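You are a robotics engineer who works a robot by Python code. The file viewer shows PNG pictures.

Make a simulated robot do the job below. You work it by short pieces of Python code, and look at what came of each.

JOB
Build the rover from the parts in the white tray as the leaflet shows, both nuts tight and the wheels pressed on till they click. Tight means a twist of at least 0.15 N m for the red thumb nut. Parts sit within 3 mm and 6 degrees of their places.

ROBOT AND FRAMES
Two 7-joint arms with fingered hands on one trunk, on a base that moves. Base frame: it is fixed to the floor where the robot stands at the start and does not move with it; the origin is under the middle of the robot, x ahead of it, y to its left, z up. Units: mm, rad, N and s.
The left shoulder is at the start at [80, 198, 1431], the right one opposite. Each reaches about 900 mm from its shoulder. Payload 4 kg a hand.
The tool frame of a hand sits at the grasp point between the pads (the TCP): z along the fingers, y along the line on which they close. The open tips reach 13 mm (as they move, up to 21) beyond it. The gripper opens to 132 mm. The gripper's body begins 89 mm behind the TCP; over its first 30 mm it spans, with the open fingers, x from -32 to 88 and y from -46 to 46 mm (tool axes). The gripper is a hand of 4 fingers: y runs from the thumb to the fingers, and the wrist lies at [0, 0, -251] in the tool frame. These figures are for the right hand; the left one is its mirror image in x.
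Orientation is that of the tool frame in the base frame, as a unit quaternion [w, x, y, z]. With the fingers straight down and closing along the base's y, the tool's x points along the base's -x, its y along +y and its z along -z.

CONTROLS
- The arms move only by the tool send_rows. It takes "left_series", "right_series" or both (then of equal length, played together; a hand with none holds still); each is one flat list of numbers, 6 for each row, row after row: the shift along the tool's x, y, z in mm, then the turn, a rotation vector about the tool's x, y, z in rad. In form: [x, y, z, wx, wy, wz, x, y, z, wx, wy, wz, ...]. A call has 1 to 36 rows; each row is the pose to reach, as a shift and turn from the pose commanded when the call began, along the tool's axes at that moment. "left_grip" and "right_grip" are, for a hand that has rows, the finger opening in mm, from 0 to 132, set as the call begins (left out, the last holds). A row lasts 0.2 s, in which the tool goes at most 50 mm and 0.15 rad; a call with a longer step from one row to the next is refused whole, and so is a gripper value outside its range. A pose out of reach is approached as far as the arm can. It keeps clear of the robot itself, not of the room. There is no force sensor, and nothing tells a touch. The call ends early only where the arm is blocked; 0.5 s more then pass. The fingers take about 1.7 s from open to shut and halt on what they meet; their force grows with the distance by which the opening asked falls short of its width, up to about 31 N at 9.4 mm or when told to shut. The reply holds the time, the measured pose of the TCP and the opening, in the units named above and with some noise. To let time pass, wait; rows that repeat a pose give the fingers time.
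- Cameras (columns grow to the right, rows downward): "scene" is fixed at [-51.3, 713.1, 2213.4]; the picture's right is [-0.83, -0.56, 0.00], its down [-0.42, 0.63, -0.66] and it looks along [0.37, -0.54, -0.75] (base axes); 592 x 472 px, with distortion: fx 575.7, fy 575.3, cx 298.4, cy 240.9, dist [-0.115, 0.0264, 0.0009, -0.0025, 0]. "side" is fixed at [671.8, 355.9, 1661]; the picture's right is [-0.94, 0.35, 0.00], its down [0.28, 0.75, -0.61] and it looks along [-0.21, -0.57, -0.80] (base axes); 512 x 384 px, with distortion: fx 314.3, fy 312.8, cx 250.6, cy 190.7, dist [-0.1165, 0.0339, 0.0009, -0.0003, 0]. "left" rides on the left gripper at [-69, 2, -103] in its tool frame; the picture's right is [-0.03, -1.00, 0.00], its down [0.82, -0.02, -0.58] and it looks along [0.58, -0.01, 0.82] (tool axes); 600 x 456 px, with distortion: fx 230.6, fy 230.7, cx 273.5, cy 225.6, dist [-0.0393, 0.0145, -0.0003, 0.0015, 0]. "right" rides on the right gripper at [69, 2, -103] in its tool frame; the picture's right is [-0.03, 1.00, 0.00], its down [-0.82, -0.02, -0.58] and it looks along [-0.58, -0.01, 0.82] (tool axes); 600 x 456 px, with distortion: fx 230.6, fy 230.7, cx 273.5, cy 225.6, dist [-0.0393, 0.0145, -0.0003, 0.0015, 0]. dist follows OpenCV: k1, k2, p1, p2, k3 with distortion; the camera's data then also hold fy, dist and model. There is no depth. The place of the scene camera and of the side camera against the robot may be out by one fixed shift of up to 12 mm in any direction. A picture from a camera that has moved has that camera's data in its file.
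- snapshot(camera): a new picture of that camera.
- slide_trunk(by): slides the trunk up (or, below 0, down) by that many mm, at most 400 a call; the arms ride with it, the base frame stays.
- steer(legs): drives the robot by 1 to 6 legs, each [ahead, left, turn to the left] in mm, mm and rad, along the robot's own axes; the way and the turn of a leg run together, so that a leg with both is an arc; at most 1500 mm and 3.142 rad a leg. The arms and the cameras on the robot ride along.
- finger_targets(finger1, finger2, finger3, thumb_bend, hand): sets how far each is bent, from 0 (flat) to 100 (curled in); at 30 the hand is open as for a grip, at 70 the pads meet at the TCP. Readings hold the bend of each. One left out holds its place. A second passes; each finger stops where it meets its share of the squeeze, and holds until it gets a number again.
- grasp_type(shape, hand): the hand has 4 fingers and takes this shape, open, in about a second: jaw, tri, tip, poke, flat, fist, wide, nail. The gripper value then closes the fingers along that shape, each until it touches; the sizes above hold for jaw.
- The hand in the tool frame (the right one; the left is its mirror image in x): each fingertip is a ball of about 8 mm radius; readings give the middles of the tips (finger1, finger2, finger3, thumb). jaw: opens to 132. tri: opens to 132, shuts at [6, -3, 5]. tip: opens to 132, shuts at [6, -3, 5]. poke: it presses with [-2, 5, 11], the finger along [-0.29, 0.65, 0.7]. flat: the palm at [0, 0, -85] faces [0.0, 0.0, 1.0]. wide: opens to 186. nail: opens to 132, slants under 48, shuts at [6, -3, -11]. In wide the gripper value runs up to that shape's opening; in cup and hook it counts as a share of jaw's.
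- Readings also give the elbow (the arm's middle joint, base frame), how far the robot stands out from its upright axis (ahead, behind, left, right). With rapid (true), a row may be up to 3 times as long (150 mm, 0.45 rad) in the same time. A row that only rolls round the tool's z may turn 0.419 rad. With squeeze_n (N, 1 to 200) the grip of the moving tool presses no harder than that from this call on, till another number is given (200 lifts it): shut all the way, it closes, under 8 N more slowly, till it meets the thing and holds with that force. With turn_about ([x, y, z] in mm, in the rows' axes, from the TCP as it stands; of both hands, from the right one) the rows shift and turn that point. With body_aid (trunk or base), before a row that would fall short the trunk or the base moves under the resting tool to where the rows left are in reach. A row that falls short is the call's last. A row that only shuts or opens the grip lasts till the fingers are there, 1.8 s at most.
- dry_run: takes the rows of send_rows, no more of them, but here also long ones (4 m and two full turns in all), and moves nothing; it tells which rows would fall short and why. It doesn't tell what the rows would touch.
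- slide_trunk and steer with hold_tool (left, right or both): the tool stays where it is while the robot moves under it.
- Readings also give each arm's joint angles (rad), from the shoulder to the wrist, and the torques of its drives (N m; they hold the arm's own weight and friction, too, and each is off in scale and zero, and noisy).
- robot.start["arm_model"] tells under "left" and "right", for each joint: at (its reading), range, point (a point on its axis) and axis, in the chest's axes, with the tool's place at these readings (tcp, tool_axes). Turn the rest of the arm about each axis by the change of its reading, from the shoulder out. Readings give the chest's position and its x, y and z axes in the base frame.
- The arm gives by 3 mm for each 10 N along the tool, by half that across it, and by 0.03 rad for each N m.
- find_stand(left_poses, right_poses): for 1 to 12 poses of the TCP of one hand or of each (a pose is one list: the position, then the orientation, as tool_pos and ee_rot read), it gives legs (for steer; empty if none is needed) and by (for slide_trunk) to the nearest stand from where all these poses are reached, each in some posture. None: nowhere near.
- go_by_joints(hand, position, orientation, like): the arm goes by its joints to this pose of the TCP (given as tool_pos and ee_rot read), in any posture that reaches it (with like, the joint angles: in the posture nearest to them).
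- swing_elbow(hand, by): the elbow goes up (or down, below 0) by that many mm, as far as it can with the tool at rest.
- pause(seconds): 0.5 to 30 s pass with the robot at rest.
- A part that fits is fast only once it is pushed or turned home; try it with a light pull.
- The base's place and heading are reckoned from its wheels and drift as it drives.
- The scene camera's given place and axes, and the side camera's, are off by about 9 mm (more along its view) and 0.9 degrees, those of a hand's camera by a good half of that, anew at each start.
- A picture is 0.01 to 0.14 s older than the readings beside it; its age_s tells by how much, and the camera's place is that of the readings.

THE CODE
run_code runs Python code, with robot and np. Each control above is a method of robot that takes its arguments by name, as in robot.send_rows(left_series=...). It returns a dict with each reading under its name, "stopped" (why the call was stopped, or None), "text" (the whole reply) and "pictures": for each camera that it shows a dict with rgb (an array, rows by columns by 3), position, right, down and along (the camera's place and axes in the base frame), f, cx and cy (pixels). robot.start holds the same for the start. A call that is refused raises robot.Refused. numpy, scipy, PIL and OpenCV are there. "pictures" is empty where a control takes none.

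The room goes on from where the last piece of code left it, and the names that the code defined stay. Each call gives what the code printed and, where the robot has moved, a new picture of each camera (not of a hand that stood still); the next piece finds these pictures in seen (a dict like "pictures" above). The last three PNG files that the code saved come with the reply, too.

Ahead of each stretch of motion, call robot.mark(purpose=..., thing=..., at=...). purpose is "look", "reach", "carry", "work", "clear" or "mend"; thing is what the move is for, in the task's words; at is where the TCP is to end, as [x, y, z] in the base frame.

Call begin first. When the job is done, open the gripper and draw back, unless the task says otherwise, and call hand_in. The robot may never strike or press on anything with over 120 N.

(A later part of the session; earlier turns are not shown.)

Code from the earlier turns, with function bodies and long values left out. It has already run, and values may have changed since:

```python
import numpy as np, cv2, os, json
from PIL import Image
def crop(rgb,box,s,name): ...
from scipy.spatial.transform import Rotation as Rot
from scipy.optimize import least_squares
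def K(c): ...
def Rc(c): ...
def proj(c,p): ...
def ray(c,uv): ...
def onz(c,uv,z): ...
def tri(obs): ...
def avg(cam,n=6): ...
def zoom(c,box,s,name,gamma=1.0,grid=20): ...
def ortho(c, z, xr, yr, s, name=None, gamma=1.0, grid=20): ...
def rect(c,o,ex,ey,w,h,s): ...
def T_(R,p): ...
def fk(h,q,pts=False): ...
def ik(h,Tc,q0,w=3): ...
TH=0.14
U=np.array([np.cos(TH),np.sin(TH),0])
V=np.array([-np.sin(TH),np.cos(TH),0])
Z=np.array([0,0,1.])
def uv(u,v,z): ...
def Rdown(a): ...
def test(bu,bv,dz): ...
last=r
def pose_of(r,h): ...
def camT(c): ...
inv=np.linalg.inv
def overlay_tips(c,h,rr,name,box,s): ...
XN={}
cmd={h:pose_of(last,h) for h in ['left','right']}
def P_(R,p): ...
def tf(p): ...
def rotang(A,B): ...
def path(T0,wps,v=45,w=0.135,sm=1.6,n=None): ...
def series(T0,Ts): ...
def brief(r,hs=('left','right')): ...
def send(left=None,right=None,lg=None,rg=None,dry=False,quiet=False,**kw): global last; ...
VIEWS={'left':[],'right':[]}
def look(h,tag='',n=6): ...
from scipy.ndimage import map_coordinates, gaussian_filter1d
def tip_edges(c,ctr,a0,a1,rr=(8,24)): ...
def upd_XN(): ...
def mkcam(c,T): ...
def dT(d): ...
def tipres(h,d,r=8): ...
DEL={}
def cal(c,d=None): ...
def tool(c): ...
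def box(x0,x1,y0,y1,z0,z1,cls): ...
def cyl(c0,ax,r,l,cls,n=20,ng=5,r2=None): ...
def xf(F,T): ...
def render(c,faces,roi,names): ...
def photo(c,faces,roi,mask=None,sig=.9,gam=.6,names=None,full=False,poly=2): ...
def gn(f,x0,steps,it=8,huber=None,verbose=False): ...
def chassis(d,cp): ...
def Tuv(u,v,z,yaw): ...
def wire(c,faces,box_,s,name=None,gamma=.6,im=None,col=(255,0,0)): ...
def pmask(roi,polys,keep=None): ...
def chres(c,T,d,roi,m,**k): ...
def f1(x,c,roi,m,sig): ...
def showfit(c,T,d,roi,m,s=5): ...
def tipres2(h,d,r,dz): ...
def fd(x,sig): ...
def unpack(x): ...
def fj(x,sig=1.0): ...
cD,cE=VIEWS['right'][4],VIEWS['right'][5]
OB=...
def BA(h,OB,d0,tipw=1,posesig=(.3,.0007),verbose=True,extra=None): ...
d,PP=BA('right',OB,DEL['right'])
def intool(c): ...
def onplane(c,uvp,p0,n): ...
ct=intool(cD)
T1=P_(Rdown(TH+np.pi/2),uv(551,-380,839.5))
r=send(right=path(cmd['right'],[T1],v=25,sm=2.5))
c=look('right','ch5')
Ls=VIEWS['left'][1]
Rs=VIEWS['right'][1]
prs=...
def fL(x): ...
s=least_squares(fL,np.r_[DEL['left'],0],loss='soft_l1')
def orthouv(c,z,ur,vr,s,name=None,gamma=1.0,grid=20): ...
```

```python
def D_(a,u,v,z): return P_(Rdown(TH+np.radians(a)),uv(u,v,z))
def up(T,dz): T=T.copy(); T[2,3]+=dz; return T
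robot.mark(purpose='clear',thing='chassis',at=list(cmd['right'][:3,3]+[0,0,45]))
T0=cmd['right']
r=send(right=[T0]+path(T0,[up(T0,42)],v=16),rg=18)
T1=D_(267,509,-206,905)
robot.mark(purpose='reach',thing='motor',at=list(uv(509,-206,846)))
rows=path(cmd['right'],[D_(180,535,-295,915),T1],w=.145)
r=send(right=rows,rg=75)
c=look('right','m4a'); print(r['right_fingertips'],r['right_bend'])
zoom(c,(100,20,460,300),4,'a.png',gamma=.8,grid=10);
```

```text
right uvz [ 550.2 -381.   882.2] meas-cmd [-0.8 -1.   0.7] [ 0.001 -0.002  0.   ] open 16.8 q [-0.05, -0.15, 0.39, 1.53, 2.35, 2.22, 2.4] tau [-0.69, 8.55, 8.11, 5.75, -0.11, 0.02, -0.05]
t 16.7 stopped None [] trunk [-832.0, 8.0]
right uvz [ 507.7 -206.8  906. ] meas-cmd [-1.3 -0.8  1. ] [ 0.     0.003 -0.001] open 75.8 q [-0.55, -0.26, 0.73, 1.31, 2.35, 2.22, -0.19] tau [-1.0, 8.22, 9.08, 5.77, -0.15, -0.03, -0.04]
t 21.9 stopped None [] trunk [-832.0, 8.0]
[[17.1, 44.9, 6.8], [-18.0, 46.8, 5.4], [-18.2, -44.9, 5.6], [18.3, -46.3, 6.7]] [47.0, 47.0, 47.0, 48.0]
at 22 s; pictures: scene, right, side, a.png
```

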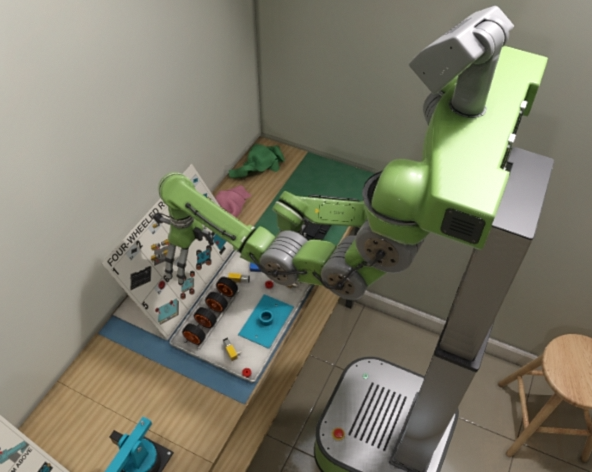

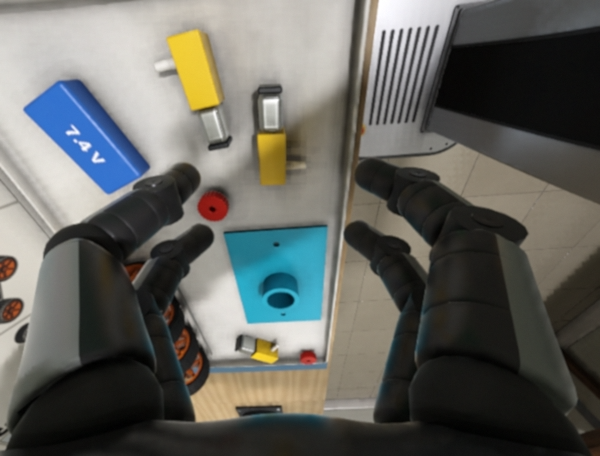

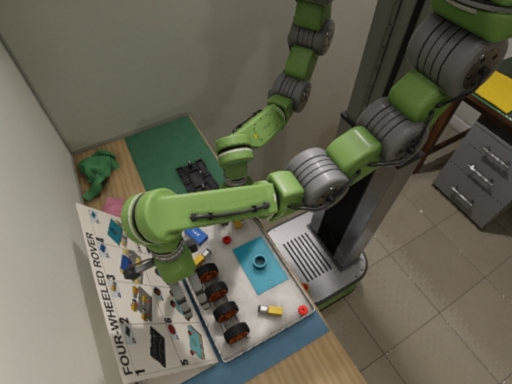

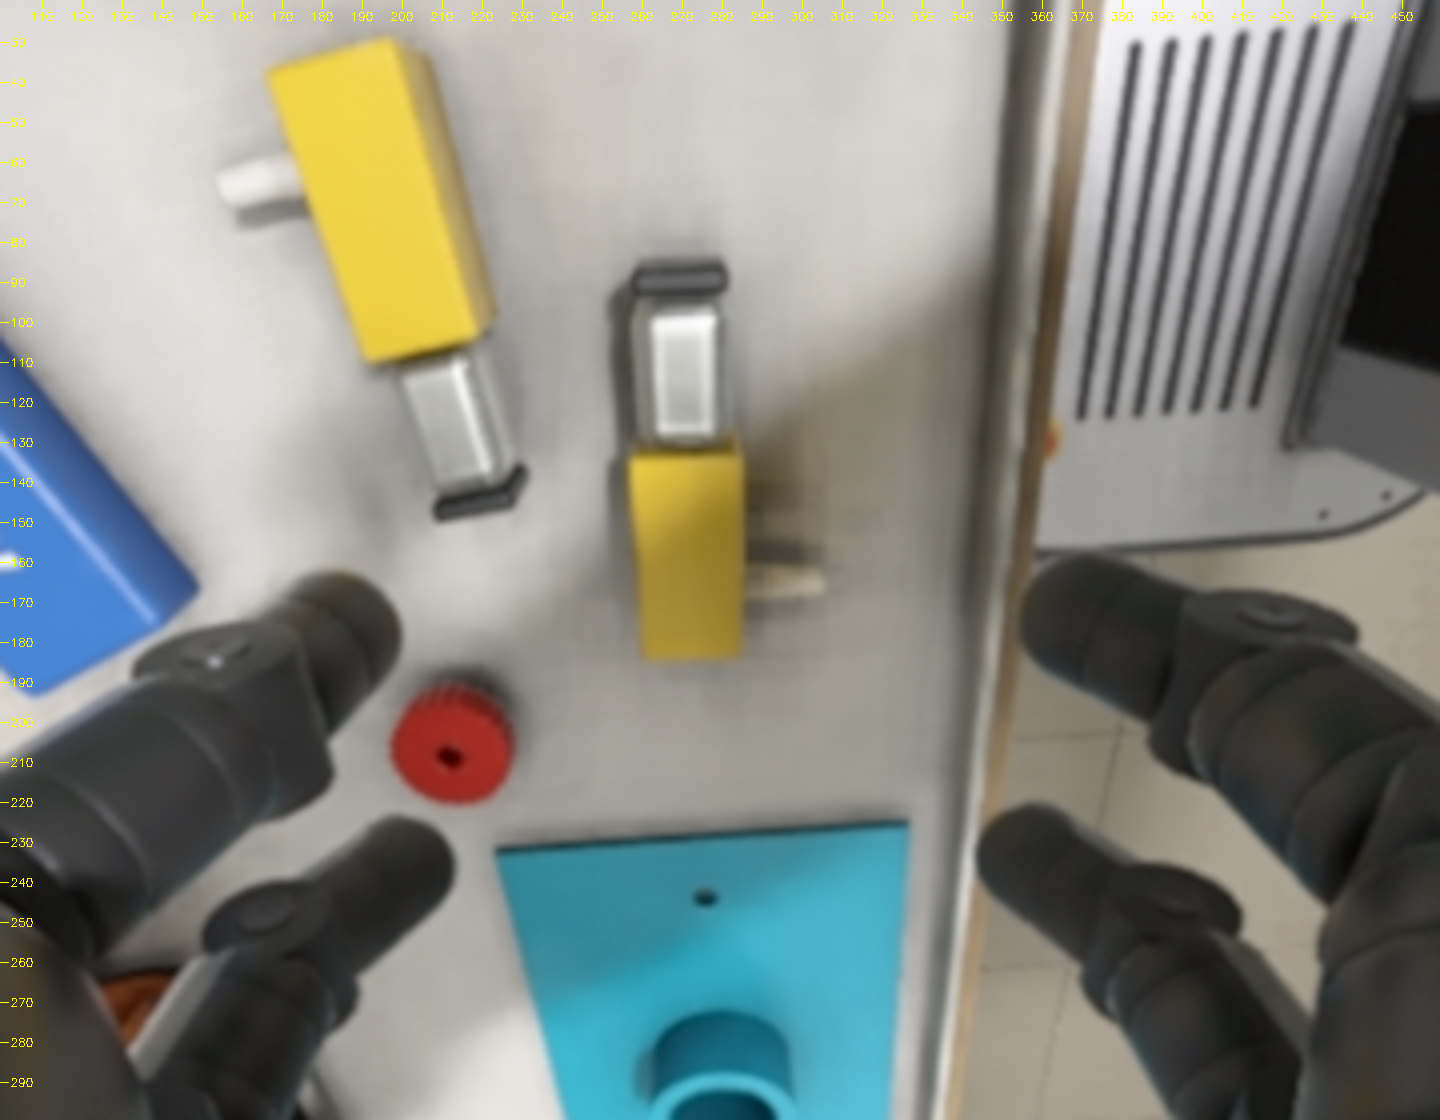

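```python
cM=VIEWS['right'][-1]; iM=len(VIEWS['right'])-1; print(iM)
zoom(cM,(215,260,345,385),9,'a.png',gamma=.8,grid=10)
zoom(cM,(10,65,170,205),8,'b.png',gamma=.8,grid=10);
```

```text
7
at 22 s; pictures: a.png, b.png
```

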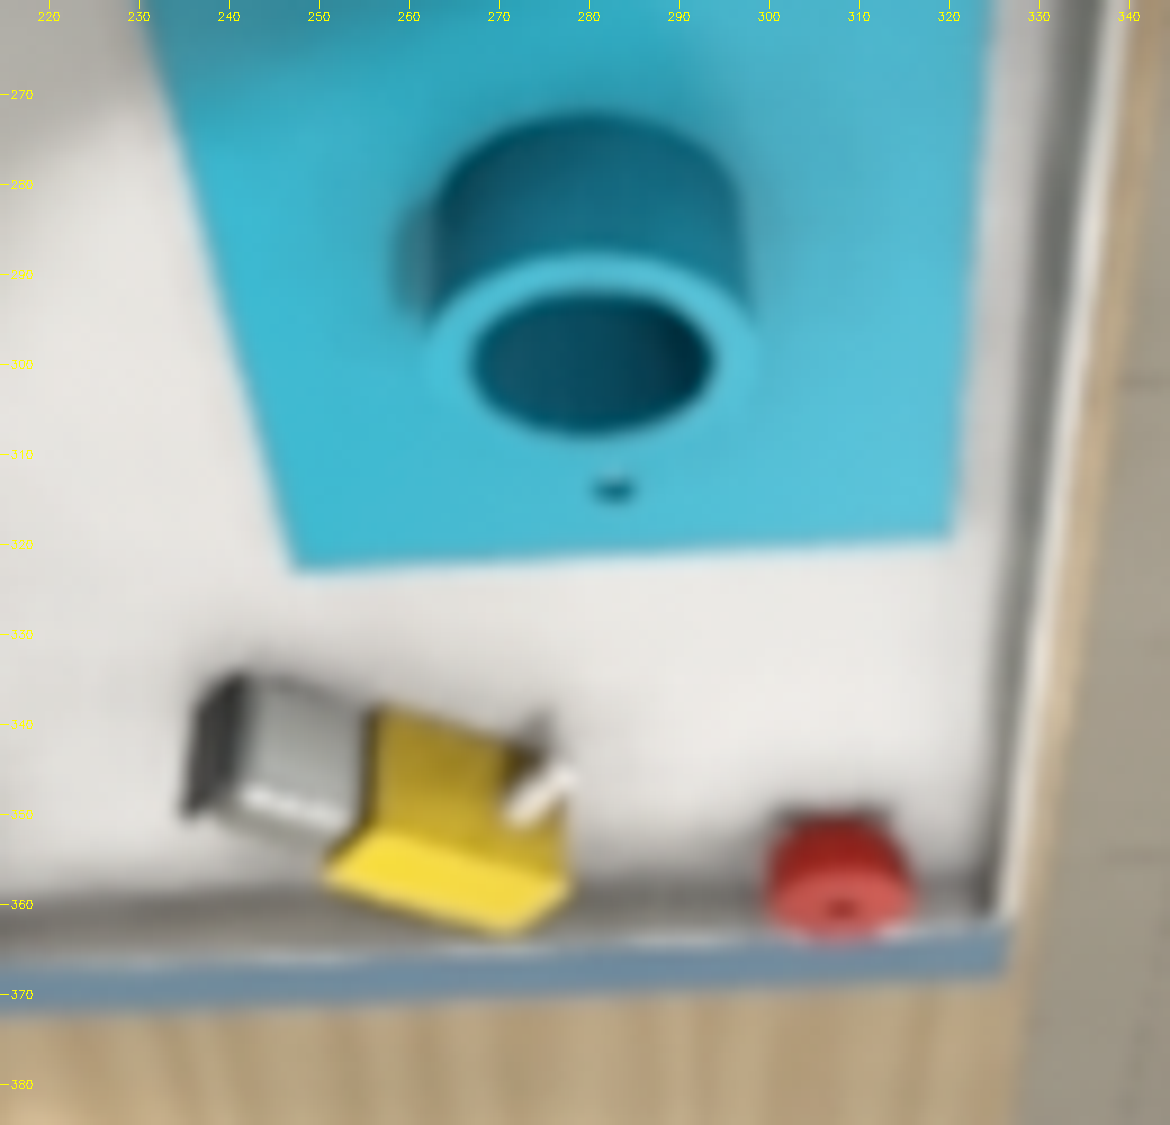

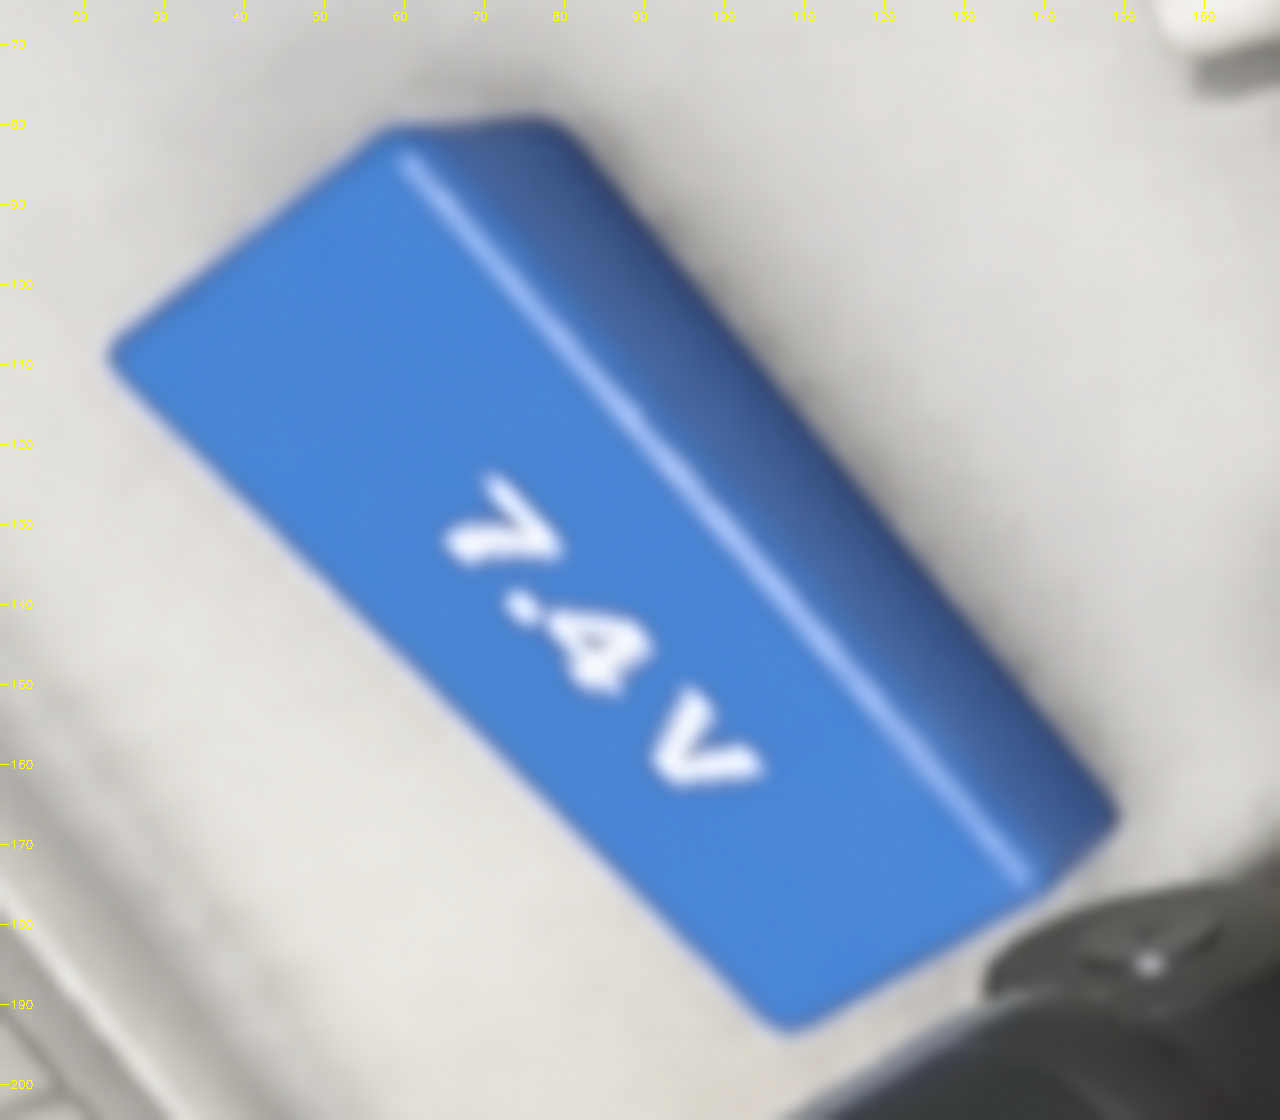

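```python
G={}
for n,o in OB.items(): G['c_'+n]={('right',i):u for i,u in o.items()}
def add(n,**k):
    G.setdefault(n,{})
    for a,u in k.items(): G[n][({'L':'left','R':'right'}[a[0]],int(a[1:]))]=u
add('nutB',L1=(359.3,244.1),R1=(497.5,194.5),R7=(212,208.5),L0=(474.8,169.8),R0=(388.7,261.2))
add('dfr',L1=(336.4,239.6),R1=(515.5,189.7),R7=(223.8,232.8),L0=(441.8,169.8))
add('dnr',L1=(326.8,281.2),R1=(566,114.8),R7=(326.8,226))
add('dh',L1=(321.1,262.3),R1=(551.7,155.8),R7=(276,244))
add('dfl',L1=(240,238.1),L0=(324.8,181.8),R7=(247.3,323.3))
add('dnl',L1=(243.7,279.6),L0=(325.2,238.5),R7=(320.6,319.4),R0=(527.3,191))
add('dh2',L1=(251.7,261.2),L0=(336.8,211.5),R7=(282.7,314))
add('knob',L1=(287.1,270.9),L0=(384.2,214.8),R7=(280.3,299.9))
add('nutA',L1=(189.1,276.5),L0=(264.5,239.8),R7=(308.2,360.5))
add('m1cl',L1=(201.1,242.9),L0=(282.8,188.2),R7=(250,357))
add('m1cr',L1=(210.4,249.4),L0=(294.2,196.2),R7=(256.5,351.8))
add('m1er',L1=(199.9,261.8),L0=(280.5,216.2),R7=(278.2,357.8))
add('m1el',L1=(191.1,256.5),L0=(269.8,210.5),R7=(271.3,363.7))
add('m4a',L1=(366.4,267.8),R1=(503.7,167),R7=(260.5,184.5),L0=(482.2,199.2),R0=(380,248.7))
add('m4b',L1=(365.1,275.2),R1=(511.8,152.8),R7=(285,184),L0=(478.8,212.8),R0=(381.5,238))
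add('m4c',R1=(475.5,167),R7=(256.8,133.8),L0=(508.8,198.5),R0=(356.8,250))
add('m4d',R1=(482.5,152.3),R7=(285.3,133.3),L0=(505.5,211.5),R0=(358.4,239.8))
add('m3fe',R7=(166.3,37.8),L0=(577.2,162.8),R0=(324.5,272.3))
add('m3ne',R7=(197.3,29),L0=(568.8,176.8),R0=(322.3,264.2))
add('m3nc',R7=(219,104.3),L0=(535.2,182.8),R0=(343.7,260.4))
add('m3fc',R7=(191.3,110.5),L0=(538.5,170.8),R0=(345.6,267.8))
def BA2(G,verbose=True,tipw=1,zpri={}):
    vs=sorted({i for o in G.values() for i in o}); names=list(G); nv=len(vs)
    P0=np.array([tri([(cal(VIEWS[h][i]),u) for (h,i),u in G[n].items()])[0] for n in names])
    IDX={v:[k for k,n in enumerate(names) if v in G[n]] for v in vs}; OBS={v:np.array([G[names[k]][v] for k in IDX[v]]) for v in vs}
    def f(x,parts=False):
        D={'left':x[:6],'right':x[6:12]}; e=x[20:20+6*nv].reshape(-1,6); P=x[20+6*nv:].reshape(-1,3); out=[]
        for j,v in enumerate(vs):
            c=VIEWS[v[0]][v[1]]; T=camT(c)@dT(D[v[0]])@dT(e[j])
            if c['tag']=='start': T=dT(x[14:20])@T
            out.append(((proj(mkcam(c,T),P[IDX[v]])-OBS[v])/.45).ravel())
        if parts: return out
        out+=[(e/np.array([.3]*3+[.0007]*3)).ravel(),x[14:20]/np.array([6,6,1,.002,.002,.008]),[(x[12]-8)/.4,x[13]/2]]
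        for h in D: out+=[tipw*tipres2(h,D[h],x[12],x[13])/.8,D[h][:3]/5,D[h][3:]/.007]
        out.append([(P[names.index(n)][2]-z)/s for n,(z,s) in zpri.items()])
        return np.concatenate(out)
    s=least_squares(f,np.r_[DEL['left'],DEL['right'],8.2,0,np.zeros(6+6*nv),P0.ravel()],loss='soft_l1',x_scale='jac')
    sd=np.sqrt(np.diag(np.linalg.inv(s.jac.T@s.jac))); P=s.x[20+6*nv:].reshape(-1,3); D={'left':s.x[:6],'right':s.x[6:12]}
    for k,h in enumerate(D): print(h,np.round(D[h],4).tolist(),'sd',np.round(sd[6*k:6*k+6],4).tolist(),'in tool',np.round((XN[h]@dT(D[h]))[:3,3],1))
    print('tip',s.x[12:14].round(2),'odo',s.x[14:20].round(4),'cost',round(s.cost,1),'n',len(s.fun)-len(s.x))
    print({v:round(float(np.sqrt(np.mean(o**2))*.45),2) for v,o in zip(vs,f(s.x,True))})
    if verbose:
        for n,p,q in zip(names,P,sd[20+6*nv:].reshape(-1,3)):
            if not n.startswith('c_') or verbose>1: print(' ',n,np.round(tf(p),1),np.round(q,1))
    return D,dict(zip(names,P))
D,PP=BA2(G,verbose=2)
```

```text
left [-0.6647, -5.1583, 5.0731, 0.007, -0.0063, -0.0004] sd [0.4903, 1.443, 2.0047, 0.003, 0.0022, 0.0021] in tool [-70.5   2.2 -96. ]
right [-1.7902, 3.1237, 5.6007, -0.0035, 0.0025, 0.001] sd [0.358, 1.4207, 2.0023, 0.002, 0.0017, 0.0015] in tool [  63.5   -0.5 -100.3]
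tip [ 8.34 -1.23] odo [ 5.7260e-01 -1.3522e+00  4.1250e-01  3.0000e-04 -1.8000e-03  1.9000e-03] cost 76.5 n 218
{('left', 0): 0.59, ('left', 1): 0.32, ('right', 0): 0.63, ('right', 1): 0.5, ('right', 2): 0.35, ('right', 3): 0.26, ('right', 4): 0.18, ('right', 7): 0.23}
  c_e1 [ 514.7 -736.8  828.1] [0.6 1.6 2.8]
  c_e2 [ 592.7 -738.1  826.5] [1.  2.7 3.1]
  c_bf [ 553.2 -698.2  828.8] [0.6 2.4 3.1]
  c_k1 [ 514.9 -656.1  827.1] [0.5 1.  2.7]
  c_k2 [ 591.1 -656.1  826.4] [0.9 1.4 3. ]
  c_g1 [ 515.4 -664.4  831.2] [0.5 2.  3.1]
  c_g2 [ 590.4 -663.3  831.6] [1.  1.9 3.1]
  c_r1 [ 526.6 -697.1  827.3] [0.5 2.3 3.1]
  c_r2 [ 579.5 -695.7  828.3] [0.8 2.3 3.1]
  c_sf [ 553.  -723.7  860.2] [0.6 2.1 2.7]
  c_sn [ 552.3 -603.9  859.6] [0.4 0.9 2.7]
  c_bn [ 553.1 -626.1  827. ] [0.5 1.  2.9]
  c_tc [ 443.6 -788.3  821.6] [0.9 2.  3.1]
  nutB [ 563.1 -172.4  838.8] [0.5 0.5 2.5]
  dfr [ 562.1 -137.8  827.5] [0.5 0.6 2.5]
  dnr [ 463.1 -138.3  827.8] [0.5 0.8 2.6]
  dh [ 512.6 -120.5  828.3] [0.5 0.8 2.6]
  dfl [561.8  18.1 827.8] [0.8 0.8 2.6]
  dnl [462.2  17.3 827.7] [0.8 0.8 2.6]
  dh2 [5.121e+02 2.000e-01 8.281e+02] [0.8 0.7 2.6]
  knob [512.8 -60.3 850.4] [0.7 0.7 2.5]
  nutA [478.9 113.  837.9] [1.  0.9 2.7]
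  m1cl [565.4  76.  845.8] [0.9 0.9 2.6]
  m1cr [553.6  62.2 845.9] [0.8 0.8 2.6]
  m1er [524.2  83.6 845.4] [0.9 0.9 2.6]
  m1el [535.9  96.9 846.9] [0.9 0.9 2.7]
  m4a [ 519.5 -193.8  845.4] [0.5 0.6 2.6]
  m4b [ 500.8 -194.6  847. ] [0.4 0.6 2.6]
  m4c [ 518.  -230.9  845.6] [0.4 0.6 2.7]
  m4d [ 499.  -230.6  847.7] [0.4 0.5 2.6]
  m3fe [ 561.  -285.5  847.1] [0.7 0.5 2.7]
  m3ne [ 543.3 -287.8  846.2] [0.5 0.5 2.6]
  m3nc [ 539.2 -250.9  846.4] [0.5 0.5 2.6]
  m3fc [ 557.4 -248.6  845.6] [0.9 0.6 3.3]
at 22 s; pictures: none, as the robot has not moved
```

```python
DEL.update(D)
def hd(a): a=np.radians(a); return np.array([np.cos(a),np.sin(a)])
a=267.5; pin=np.array([510.1,-194.2])+29*hd(a); tc=pin-18*hd(a)+[-1,0]
err=tf(tool(cM)[:3,3]-cmd['right'][:3,3]); print('err',err)
Tg=D_(a,tc[0]+1,tc[1]+.8,846)
robot.mark(purpose='reach',thing='motor',at=list(Tg[:3,3]))
r=send(right=path(cmd['right'],[up(Tg,20)],v=8),rg=26)
c=look('right','m4b'); print(r['right_fingertips'],r['right_bend'],tf(tool(c)[:3,3]),tc)
zoom(c,(140,20,400,300),4,'a.png',gamma=.8,grid=10);
```

```text
err [-1.63637364  0.46846045  0.02885095]
right uvz [ 509.  -204.6  867.4] meas-cmd [-0.6 -0.2  1.4] [-0.002  0.006 -0.   ] open 27.9 q [-0.55, -0.21, 0.62, 1.26, 2.44, 2.07, -0.11] tau [-1.31, 8.41, 9.45, 6.35, -0.05, -0.04, 0.01]
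t 23.5 stopped None [] trunk [-832.0, 8.0]
[[17.8, 20.8, 5.5], [-18.9, 20.6, 5.4], [-17.6, -20.7, 4.9], [17.8, -21.0, 5.2]] [62.0, 62.0, 62.0, 62.0] [ 507.75623487 -204.54249213  866.22210731] [ 508.62018674 -205.18953044]
at 24 s; pictures: scene, right, side, a.png
```

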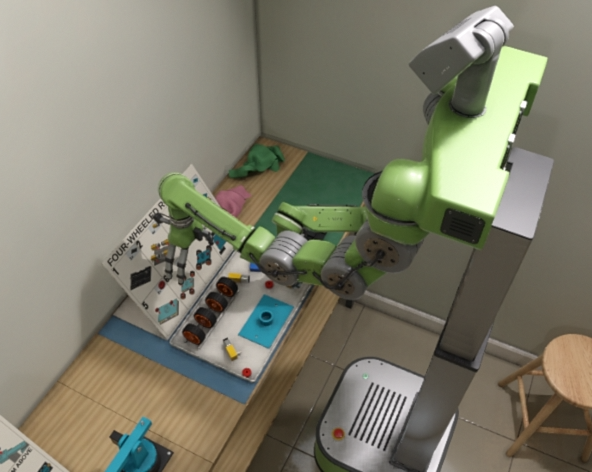

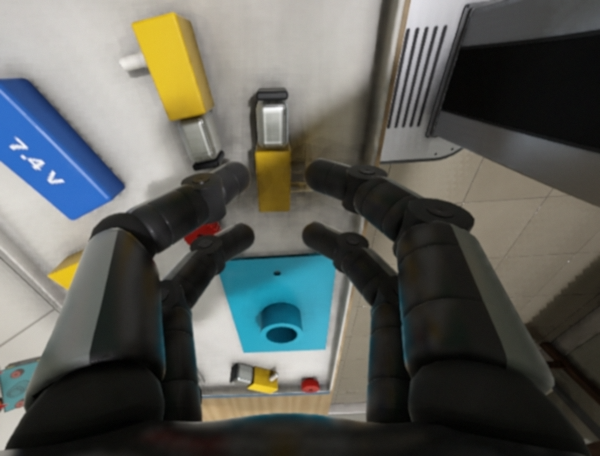

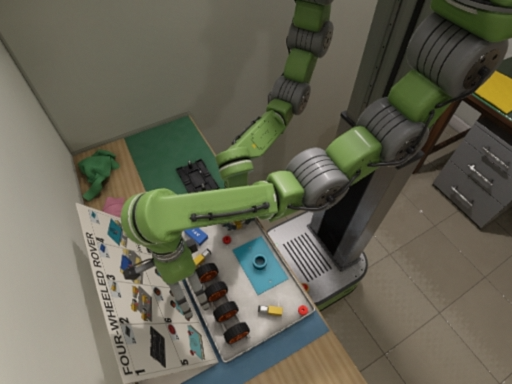

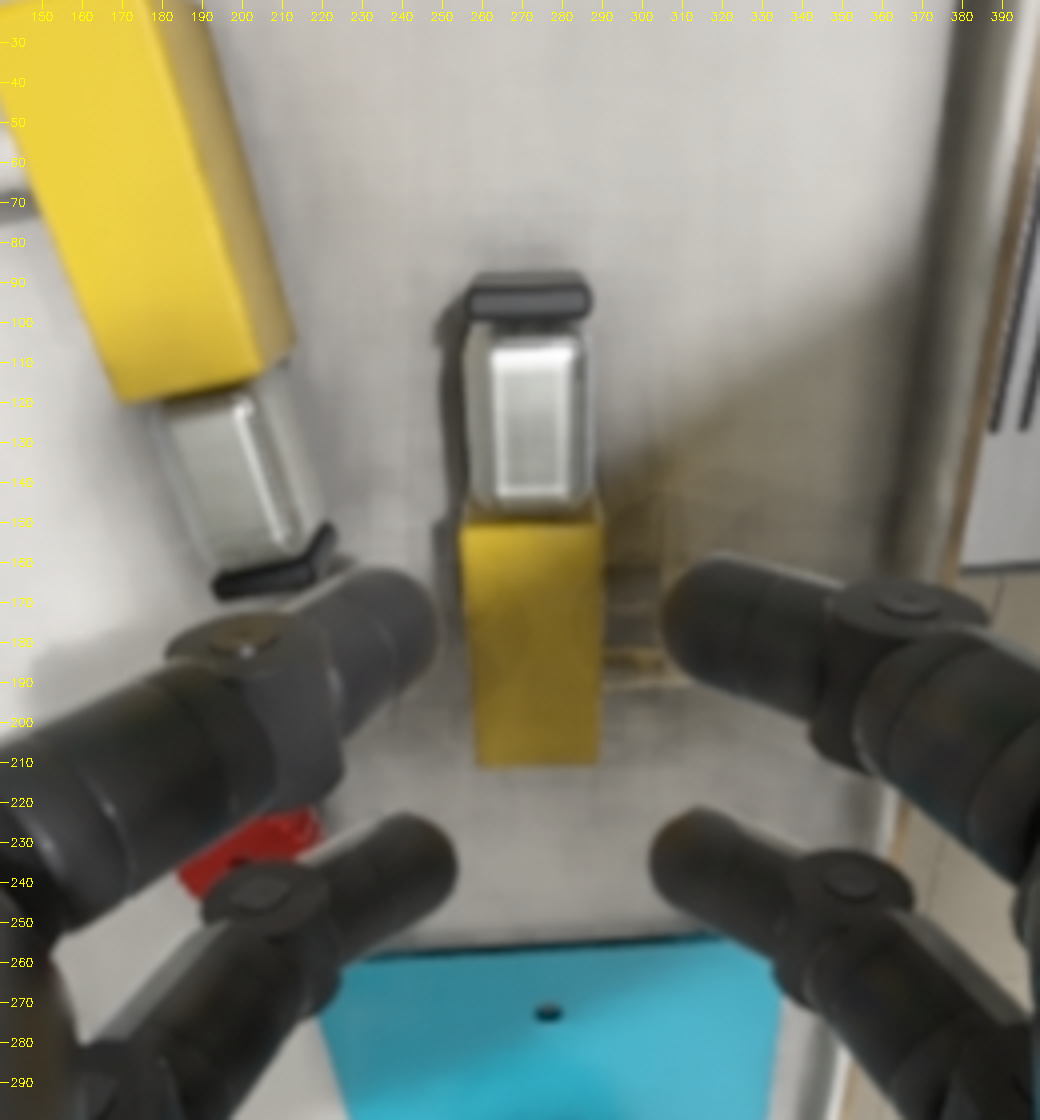

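```python
def edge_meas(c,segs,T,rng=3.,step=2.5,mask=None,minc=4):
    """segs: list of (p0,p1) model points or polylines; returns model pts, normals(px), measured px, strength"""
    img=c['rgb'].astype(np.float32); out=[]
    for si,sg in enumerate(segs):
        a,b=np.array(sg[0],float),np.array(sg[1],float); pa,pb=proj(c,np.array([a,b])@T[:3,:3].T+T[:3,3])
        n=max(1,int(np.linalg.norm(pb-pa)/step)); t=(np.arange(n)+.5)/n; Pm=a+np.outer(t,b-a)
        p=proj(c,Pm@T[:3,:3].T+T[:3,3]); p2=proj(c,(Pm+(b-a)*1e-3)@T[:3,:3].T+T[:3,3]); tg=p2-p; tg/=np.linalg.norm(tg,axis=1,keepdims=True); nr=np.c_[-tg[:,1],tg[:,0]]
        s=np.arange(-rng-2,rng+2.01,.125)
        for k in range(n):
            if not(3<p[k,0]<596 and 3<p[k,1]<452): continue
            if mask is not None and not mask[int(p[k,1]+.5),int(p[k,0]+.5)]: continue
            pr=0
            for o in(-1,0,1):
                q=p[k]+o*tg[k]+np.outer(s,nr[k]); pr=pr+cv2.remap(img,q[:,:1].astype(np.float32),q[:,1:].astype(np.float32),cv2.INTER_CUBIC)[:,0]/3
            if len(sg)>2 and sg[2] is not None: g=np.abs(gaussian_filter1d(pr@np.array(sg[2],float),4,order=1))*8
            else: g=np.linalg.norm(gaussian_filter1d(pr,4,axis=0,order=1),axis=1)*8
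            g=g[16:-16]; i=np.argmax(g)
            if i in(0,len(g)-1) or g[i]<minc: continue
            out.append((si,t[k],nr[k],p[k]+nr[k]*s[16+i],g[i]))
    return out
def edge_res(c,segs,T,ms):
    Pm=np.array([np.array(segs[m[0]][0])*(1-m[1])+np.array(segs[m[0]][1])*m[1] for m in ms]); p=proj(c,Pm@T[:3,:3].T+T[:3,3])
    return ((p-np.array([m[3] for m in ms]))*np.array([m[2] for m in ms])).sum(1)
def edge_fit(views,model,x0,sig,rngs=(4,2.5,1.5),show=None,minc=4):
    """views: list of (cam,mask); model(x,j)->(segs,T)"""
    x0=np.array(x0,float); x=x0.copy(); sig=np.array(sig,float)
    for rg in rngs:
        MS=[edge_meas(c,*model(x,j),rng=rg,mask=m,minc=minc) for j,(c,m) in enumerate(views)]
        f=lambda y:np.concatenate([edge_res(c,*model(y,j),MS[j])/.4 for j,(c,m) in enumerate(views) if MS[j]]+[(y-x0)/sig])
        s=least_squares(f,x,loss='cauchy',x_scale=sig); x=s.x
    sd=np.sqrt(np.diag(np.linalg.inv(s.jac.T@s.jac+np.diag(1e-3/sig**2)))); n=sum(map(len,MS))
    print('edge n',n,'med|r| px',round(float(np.median(np.abs(s.fun[:n]))*.4),2),'x',np.round(x,3).tolist(),'sd',np.round(sd,3).tolist())
    if show:
        ims=[]
        for j,(c,m) in enumerate(views):
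            segs,T=model(x,j); pp=proj(c,np.array([q for sg in segs for q in sg[:2]],float)@T[:3,:3].T+T[:3,3])
            b=(max(0,int(pp[:,0].min())-18),max(0,int(pp[:,1].min())-18),min(600,int(pp[:,0].max())+18),min(456,int(pp[:,1].max())+18)); sc=min(900/(b[3]-b[1]),1400/len(views)/(b[2]-b[0]),9)
            im=zoom(c,b,sc,None,gamma=.65,grid=10)
            for k in range(0,len(pp),2): cv2.line(im,tuple(np.int32((pp[k]-b[:2]+.5)*sc)),tuple(np.int32((pp[k+1]-b[:2]+.5)*sc)),(255,0,0),1)
            for mm in MS[j]: cv2.circle(im,tuple(np.int32((mm[3]-b[:2]+.5)*sc)),1,(0,255,255),-1)
            ims.append(im)
        H=max(i.shape[0] for i in ims); Image.fromarray(np.hstack([np.pad(i,((0,H-i.shape[0]),(0,4),(0,0))) for i in ims])).save(show)
    return x
# motor frame: origin at the middle of the gearbox end, x = outward (can at -x), z up, top at +MH/2
MO=dict(gl=37,w=18.8,h=22.4,L=64,cw=16,ch=20)
YEL=(.5,.5,-1)
def motor_segs(m,cap=True,end=True):
    w,h,gl=m['w']/2,m['h']/2,m['gl']; S=[((-1,w,h),(-gl+1,w,h)),((-1,-w,h),(-gl+1,-w,h)),((-gl,-w+1.5,h),(-gl,w-1.5,h))]
    if end: S.append(((0,-w+1,h),(0,w-1,h)))
    if cap: cw,ch,L=m['cw']/2,m['ch']/2,m['L']; S+=[((-L,-cw+2,ch),(-L,cw-2,ch)),((-L+.6,cw,ch),(-L+2.4,cw,ch)),((-L+.6,-cw,ch),(-L+2.4,-cw,ch))]
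    return S
cN=VIEWS['right'][-1]
def mod(x,j):
    m=dict(MO,gl=x[4],w=x[5],L=x[6],cw=x[7]); return motor_segs(m),Tuv(x[0],x[1],x[2]-11.2,np.radians(x[3]))
x=edge_fit([(cal(cM),None),(cal(cN),None)],mod,[510.1,-194.2,846.3,87.5,37,18.8,64,16],[3,3,2,3,2,1,3,2],rngs=(2.5,1.5,1.2),show='a.png')
```

```text
edge n 139 med|r| px 0.17 x [509.844, -195.398, 849.852, 87.277, 35.874, 18.256, 63.918, 14.175] sd [0.079, 0.482, 0.86, 0.16, 0.25, 0.15, 0.426, 0.34]
at 24 s; pictures: a.png
```

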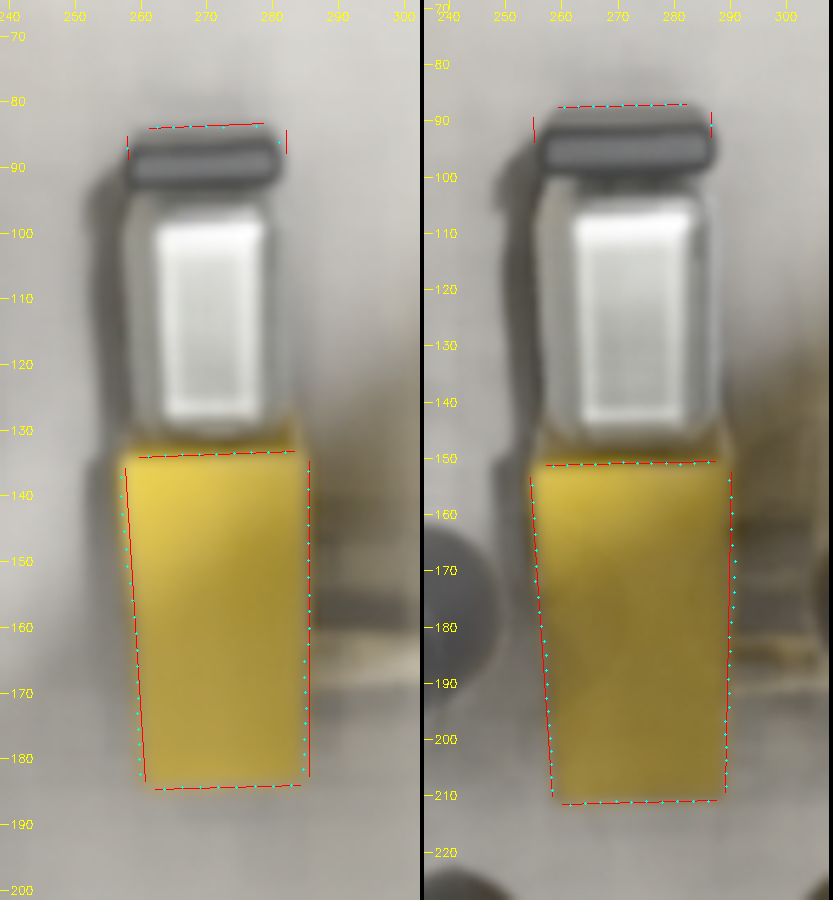

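```python
def mod(x,j):
    m=dict(MO,gl=x[4],w=x[5],L=x[6],cw=x[7]); S=motor_segs(m,cap=False)+[((-x[6],-5,-10),(-x[6],5,-10)),((-x[6]+.6,x[7]/2,10),(-x[6]+2.4,x[7]/2,10)),((-x[6]+.6,-x[7]/2,10),(-x[6]+2.4,-x[7]/2,10))]
    return S,Tuv(x[0],x[1],x[2]-11.2,np.radians(x[3]))
x=edge_fit([(cal(cM),None),(cal(cN),None)],mod,[510.1,-194.2,846.3,87.5,37,18.8,64,15],[3,3,.1,3,2,1,3,2],rngs=(2.5,1.5,1.2))
def corrected(h,Tt,c,rot=True):
    """command that brings the tool to Tt, given the standing error seen in view c"""
    M=tool(c); C=cmd[h]; T=Tt.copy(); T[:3,3]=Tt[:3,3]-(M[:3,3]-C[:3,3])
    if rot: T[:3,:3]=C[:3,:3]@M[:3,:3].T@Tt[:3,:3]
    return T
Tg=corrected('right',D_(267.4,508.9,-205.2,846.2),cN,rot=False)
r=send(right=path(cmd['right'],[Tg],v=10))
c=look('right','m4c'); print(tf(tool(c)[:3,3]))
def fingers(h,**k):
    global last
    r=robot.finger_targets(hand=h,**k); last=r; brief(r,(h,)); print(r[h+'_fingertips'],r[h+'_bend']); return r
r=fingers('right',finger1=80,thumb_bend=80)
c2=look('right','m4d')
Image.fromarray(np.hstack([zoom(x,(180,60,370,290),3.8,None,gamma=.7,grid=10) for x in (c,c2)])).save('a.png')
```

```text
edge n 133 med|r| px 0.28 x [509.955, -193.371, 846.336, 87.325, 36.871, 18.757, 64.32, 15.782] sd [0.079, 0.147, 0.121, 0.167, 0.156, 0.094, 0.16, 0.325]
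right uvz [ 508.7 -204.2  845.7] meas-cmd [-2.1  0.9 -0.3] [-0.002  0.006  0.   ] open 28.0 q [-0.55, -0.18, 0.57, 1.24, 2.49, 1.99, -0.06] tau [-0.66, 8.17, 8.93, 6.15, -0.1, -0.13, -0.05]
t 24.9 stopped None [] trunk [-832.0, 8.0]
[ 510.55550423 -205.75419345  847.11912359]
right uvz [ 508.9 -204.2  845.8] meas-cmd [-1.9  0.8 -0.2] [-0.001  0.004  0.   ] open 15.1 q [-0.55, -0.18, 0.57, 1.24, 2.49, 1.99, -0.06] tau [-0.78, 8.28, 8.85, 5.86, -0.07, 0.0, -0.03]
t 26.0 stopped None [] trunk [-832.0, 8.0]
[[17.8, 20.8, 5.5], [-18.9, 20.6, 5.4], [-17.6, -20.7, 4.9], [17.4, -8.5, 2.7]] [62.0, 62.0, 62.0, 67.0]
at 26 s; pictures: scene, right, side, a.png
```

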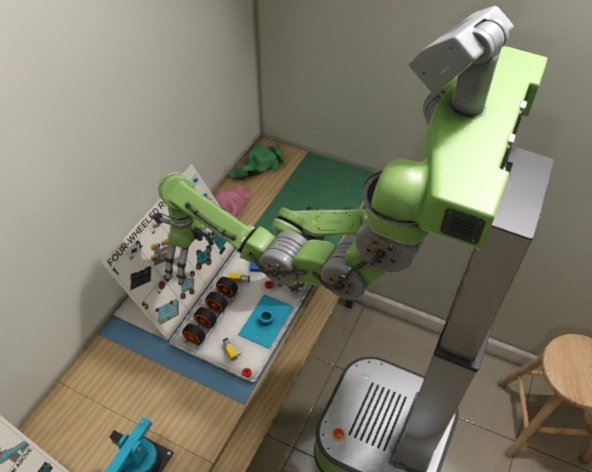

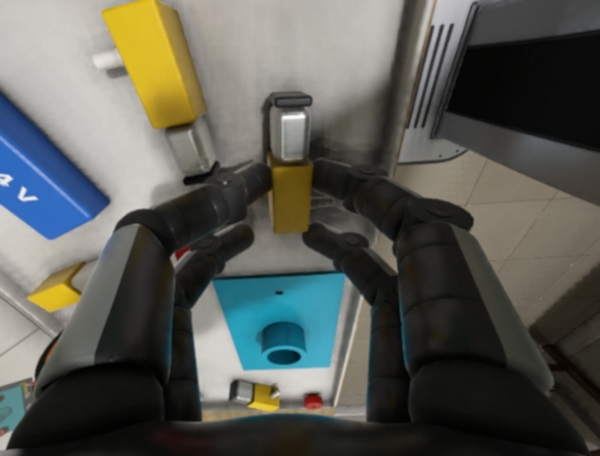

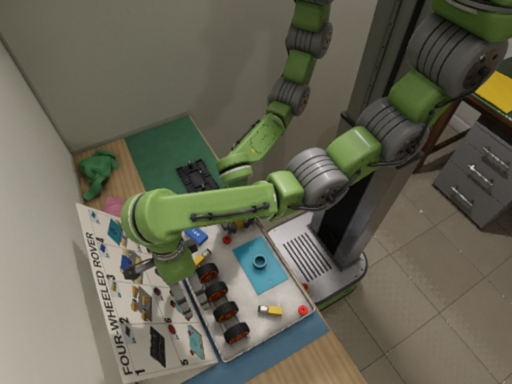

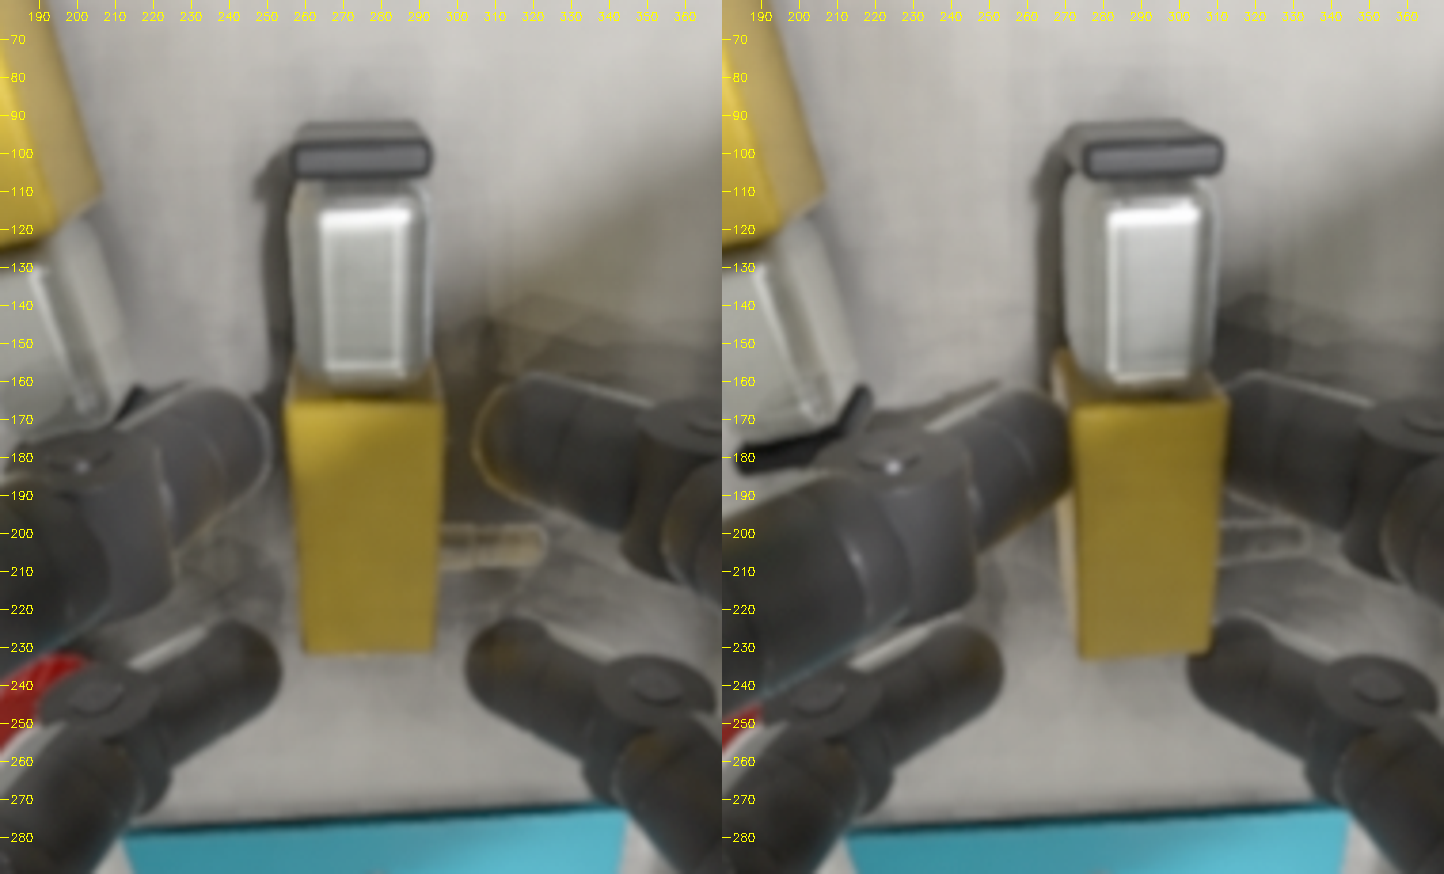

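```python
for i,c in enumerate(VIEWS['right']):
    M=pose_of(c['r'],'right'); Tt=tool(c); print(i,c['tag'],tf(Tt[:3,3]).round(1),tf(M[:3,3]-Tt[:3,3]).round(1),tf(Rot.from_matrix(M[:3,:3]@Tt[:3,:3].T).as_rotvec()).round(4))
# localise the camera on the deck and the other motor
def deck_segs(): 
    return [((-78,-48,0),(-78,48,0)),((78,-48,0),(78,48,0)),((-76,50,0),(76,50,0)),((-76,-50,0),(76,-50,0))]
def blob(c,p,r=4):
    g=c['rgb'].astype(float).mean(2); x,y=p
    for _ in range(3):
        x0,y0=int(round(x)),int(round(y)); w_=g[y0-r:y0+r+1,x0-r:x0+r+1]; bg=np.median(np.r_[w_[0],w_[-1],w_[:,0],w_[:,-1]]); d=np.clip(bg-w_,0,None); d=np.clip(d-.3*d.max(),0,None)
        yy,xx=np.mgrid[y0-r:y0+r+1,x0-r:x0+r+1]; x,y=(d*xx).sum()/d.sum(),(d*yy).sum()/d.sum()
    return np.array([x,y])
for i in (7,8,9,10):
    c=VIEWS['right'][i]; cm=mkcam(c,pose_of(c['r'],'right')@XN['right']@dT(DEL['right'])); o=blob(c,proj(cal(c),PP['dh'])[0],5)
    print(i,'hole: cam pose',tf(onz(cal(c),o,828.3)).round(1),'tool reading',tf(onz(cm,o,828.3)).round(1),o.round(2))
```

```text
0 start [ 316.5 -332.4 1023.5] [-0.5 -0.6  0.3] [0.0028 0.001  0.0007]
1 stand [ 469.4 -486.1 1023.8] [-0.5  1.1  0.7] [ 0.0007 -0.0024 -0.0014]
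2 ch1 [ 546.9 -575.   930.4] [ 0.2 -0.4  0.6] [ 0.0006 -0.0005 -0.0004]
3 ch2 [ 551.6 -586.3  877. ] [-0.4 -1.   0.5] [-0.0019 -0.0008  0.0028]
4 ch3 [ 553.8 -588.9  844. ] [ 0.2  0.3 -0.1] [ 0.0012 -0.0008 -0.0004]
5 ch4 [ 551.7 -590.5  839.2] [-0.2  1.5 -0.2] [ 0.0008  0.0016 -0.0005]
6 ch5 [ 549.6 -378.9  840.3] [ 0.3 -2.1 -1.1] [-0.     -0.0004  0.0005]
7 m4a [ 507.4 -205.5  905. ] [ 0.4 -1.2  1. ] [0.0012 0.0005 0.0002]
8 m4b [ 507.8 -204.5  866.2] [ 1.3 -0.1  1.2] [0.0015 0.0011 0.0023]
9 m4c [ 510.6 -205.8  847.1] [-1.9  1.6 -1.4] [ 0.0015  0.0015 -0.0006]
10 m4d [ 510.7 -205.9  847.2] [-1.8  1.7 -1.4] [ 0.0028  0.0004 -0.0008]
7 hole: cam pose [ 513.  -119.9  828.3] tool reading [ 513.4 -120.2  828.3] [275.87 244.2 ]
8 hole: cam pose [ 512.5 -119.4  828.3] tool reading [ 513.6 -118.   828.3] [276.64 273.07]
9 hole: cam pose [ 514.2 -118.6  828.3] tool reading [ 512.3 -118.7  828.3] [278.44 292.39]
10 hole: cam pose [ 514.1 -118.7  828.3] tool reading [ 512.3 -118.5  828.3] [278.65 292.32]
at 26 s; pictures: none, as the robot has not moved
```

```python
def meanT(Ts): return T_(Rot.from_matrix([T[:3,:3] for T in Ts]).mean().as_matrix(),np.mean([T[:3,3] for T in Ts],0))
def allXN():
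    Xs=upd_XN(); Xm=meanT(Xs); print(len(Xs),Xm[:3,3].round(2)); return Xm
def tool(c): 
    A=camT(c)@inv(XN[c['h']]); return meanT([A,pose_of(c['r'],c['h'])])
def cal(c,d=None): return mkcam(c,tool(c)@XN[c['h']]@dT(DEL[c['h']] if d is None else d))
allXN()
MO.update(gl=36.9,w=18.8,L=64.5,cw=15.8)
c5=VIEWS['right'][6]
pp=onz(cal(c5),[(235,335),(321,332.5)],827.5); print(tf(pp).round(1), tf(onz(cal(c5),(275,247),859.5)).round(1), tf(onz(cal(c5),(279.5,364.5),860)).round(1))
T0=cmd['right']
# chassis about (550,-447): near-left pocket, gearbox end at v=-373.5
Th=D_(270,550-38.5+6,-447+73.3-11,872)
robot.mark(purpose='carry',thing='motor',at=list(uv(517.5,-385,845)))
r=send(right=path(T0,[(up(T0,45),18),D_(269,514,-330,891),Th],v=35))
c=look('right','m4e'); print(r['right_fingertips'])
zoom(c,(0,0,600,330),2.4,'a.png',gamma=.55,grid=20);
```

```text
13 [  69.42    1.37 -103.25]
[[ 508.9 -519.6  827.5]
 [ 587.7 -517.5  827.5]] [ 548.5 -386.1  859.5] [ 549.3 -504.6  860. ]
right uvz [ 515.2 -386.   872.4] meas-cmd [-2.3 -1.3  0.4] [ 0.002  0.001 -0.003] open 15.0 q [-0.04, -0.42, 0.73, 1.38, 2.43, 2.09, -0.67] tau [-1.08, 5.6, 8.49, 6.44, -0.16, -0.15, 0.01]
t 28.4 stopped None [] trunk [-832.0, 8.0]
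[[17.8, 20.8, 5.5], [-18.9, 20.6, 5.4], [-17.6, -20.7, 4.9], [17.4, -8.5, 2.7]]
at 28 s; pictures: scene, right, side, a.png
```

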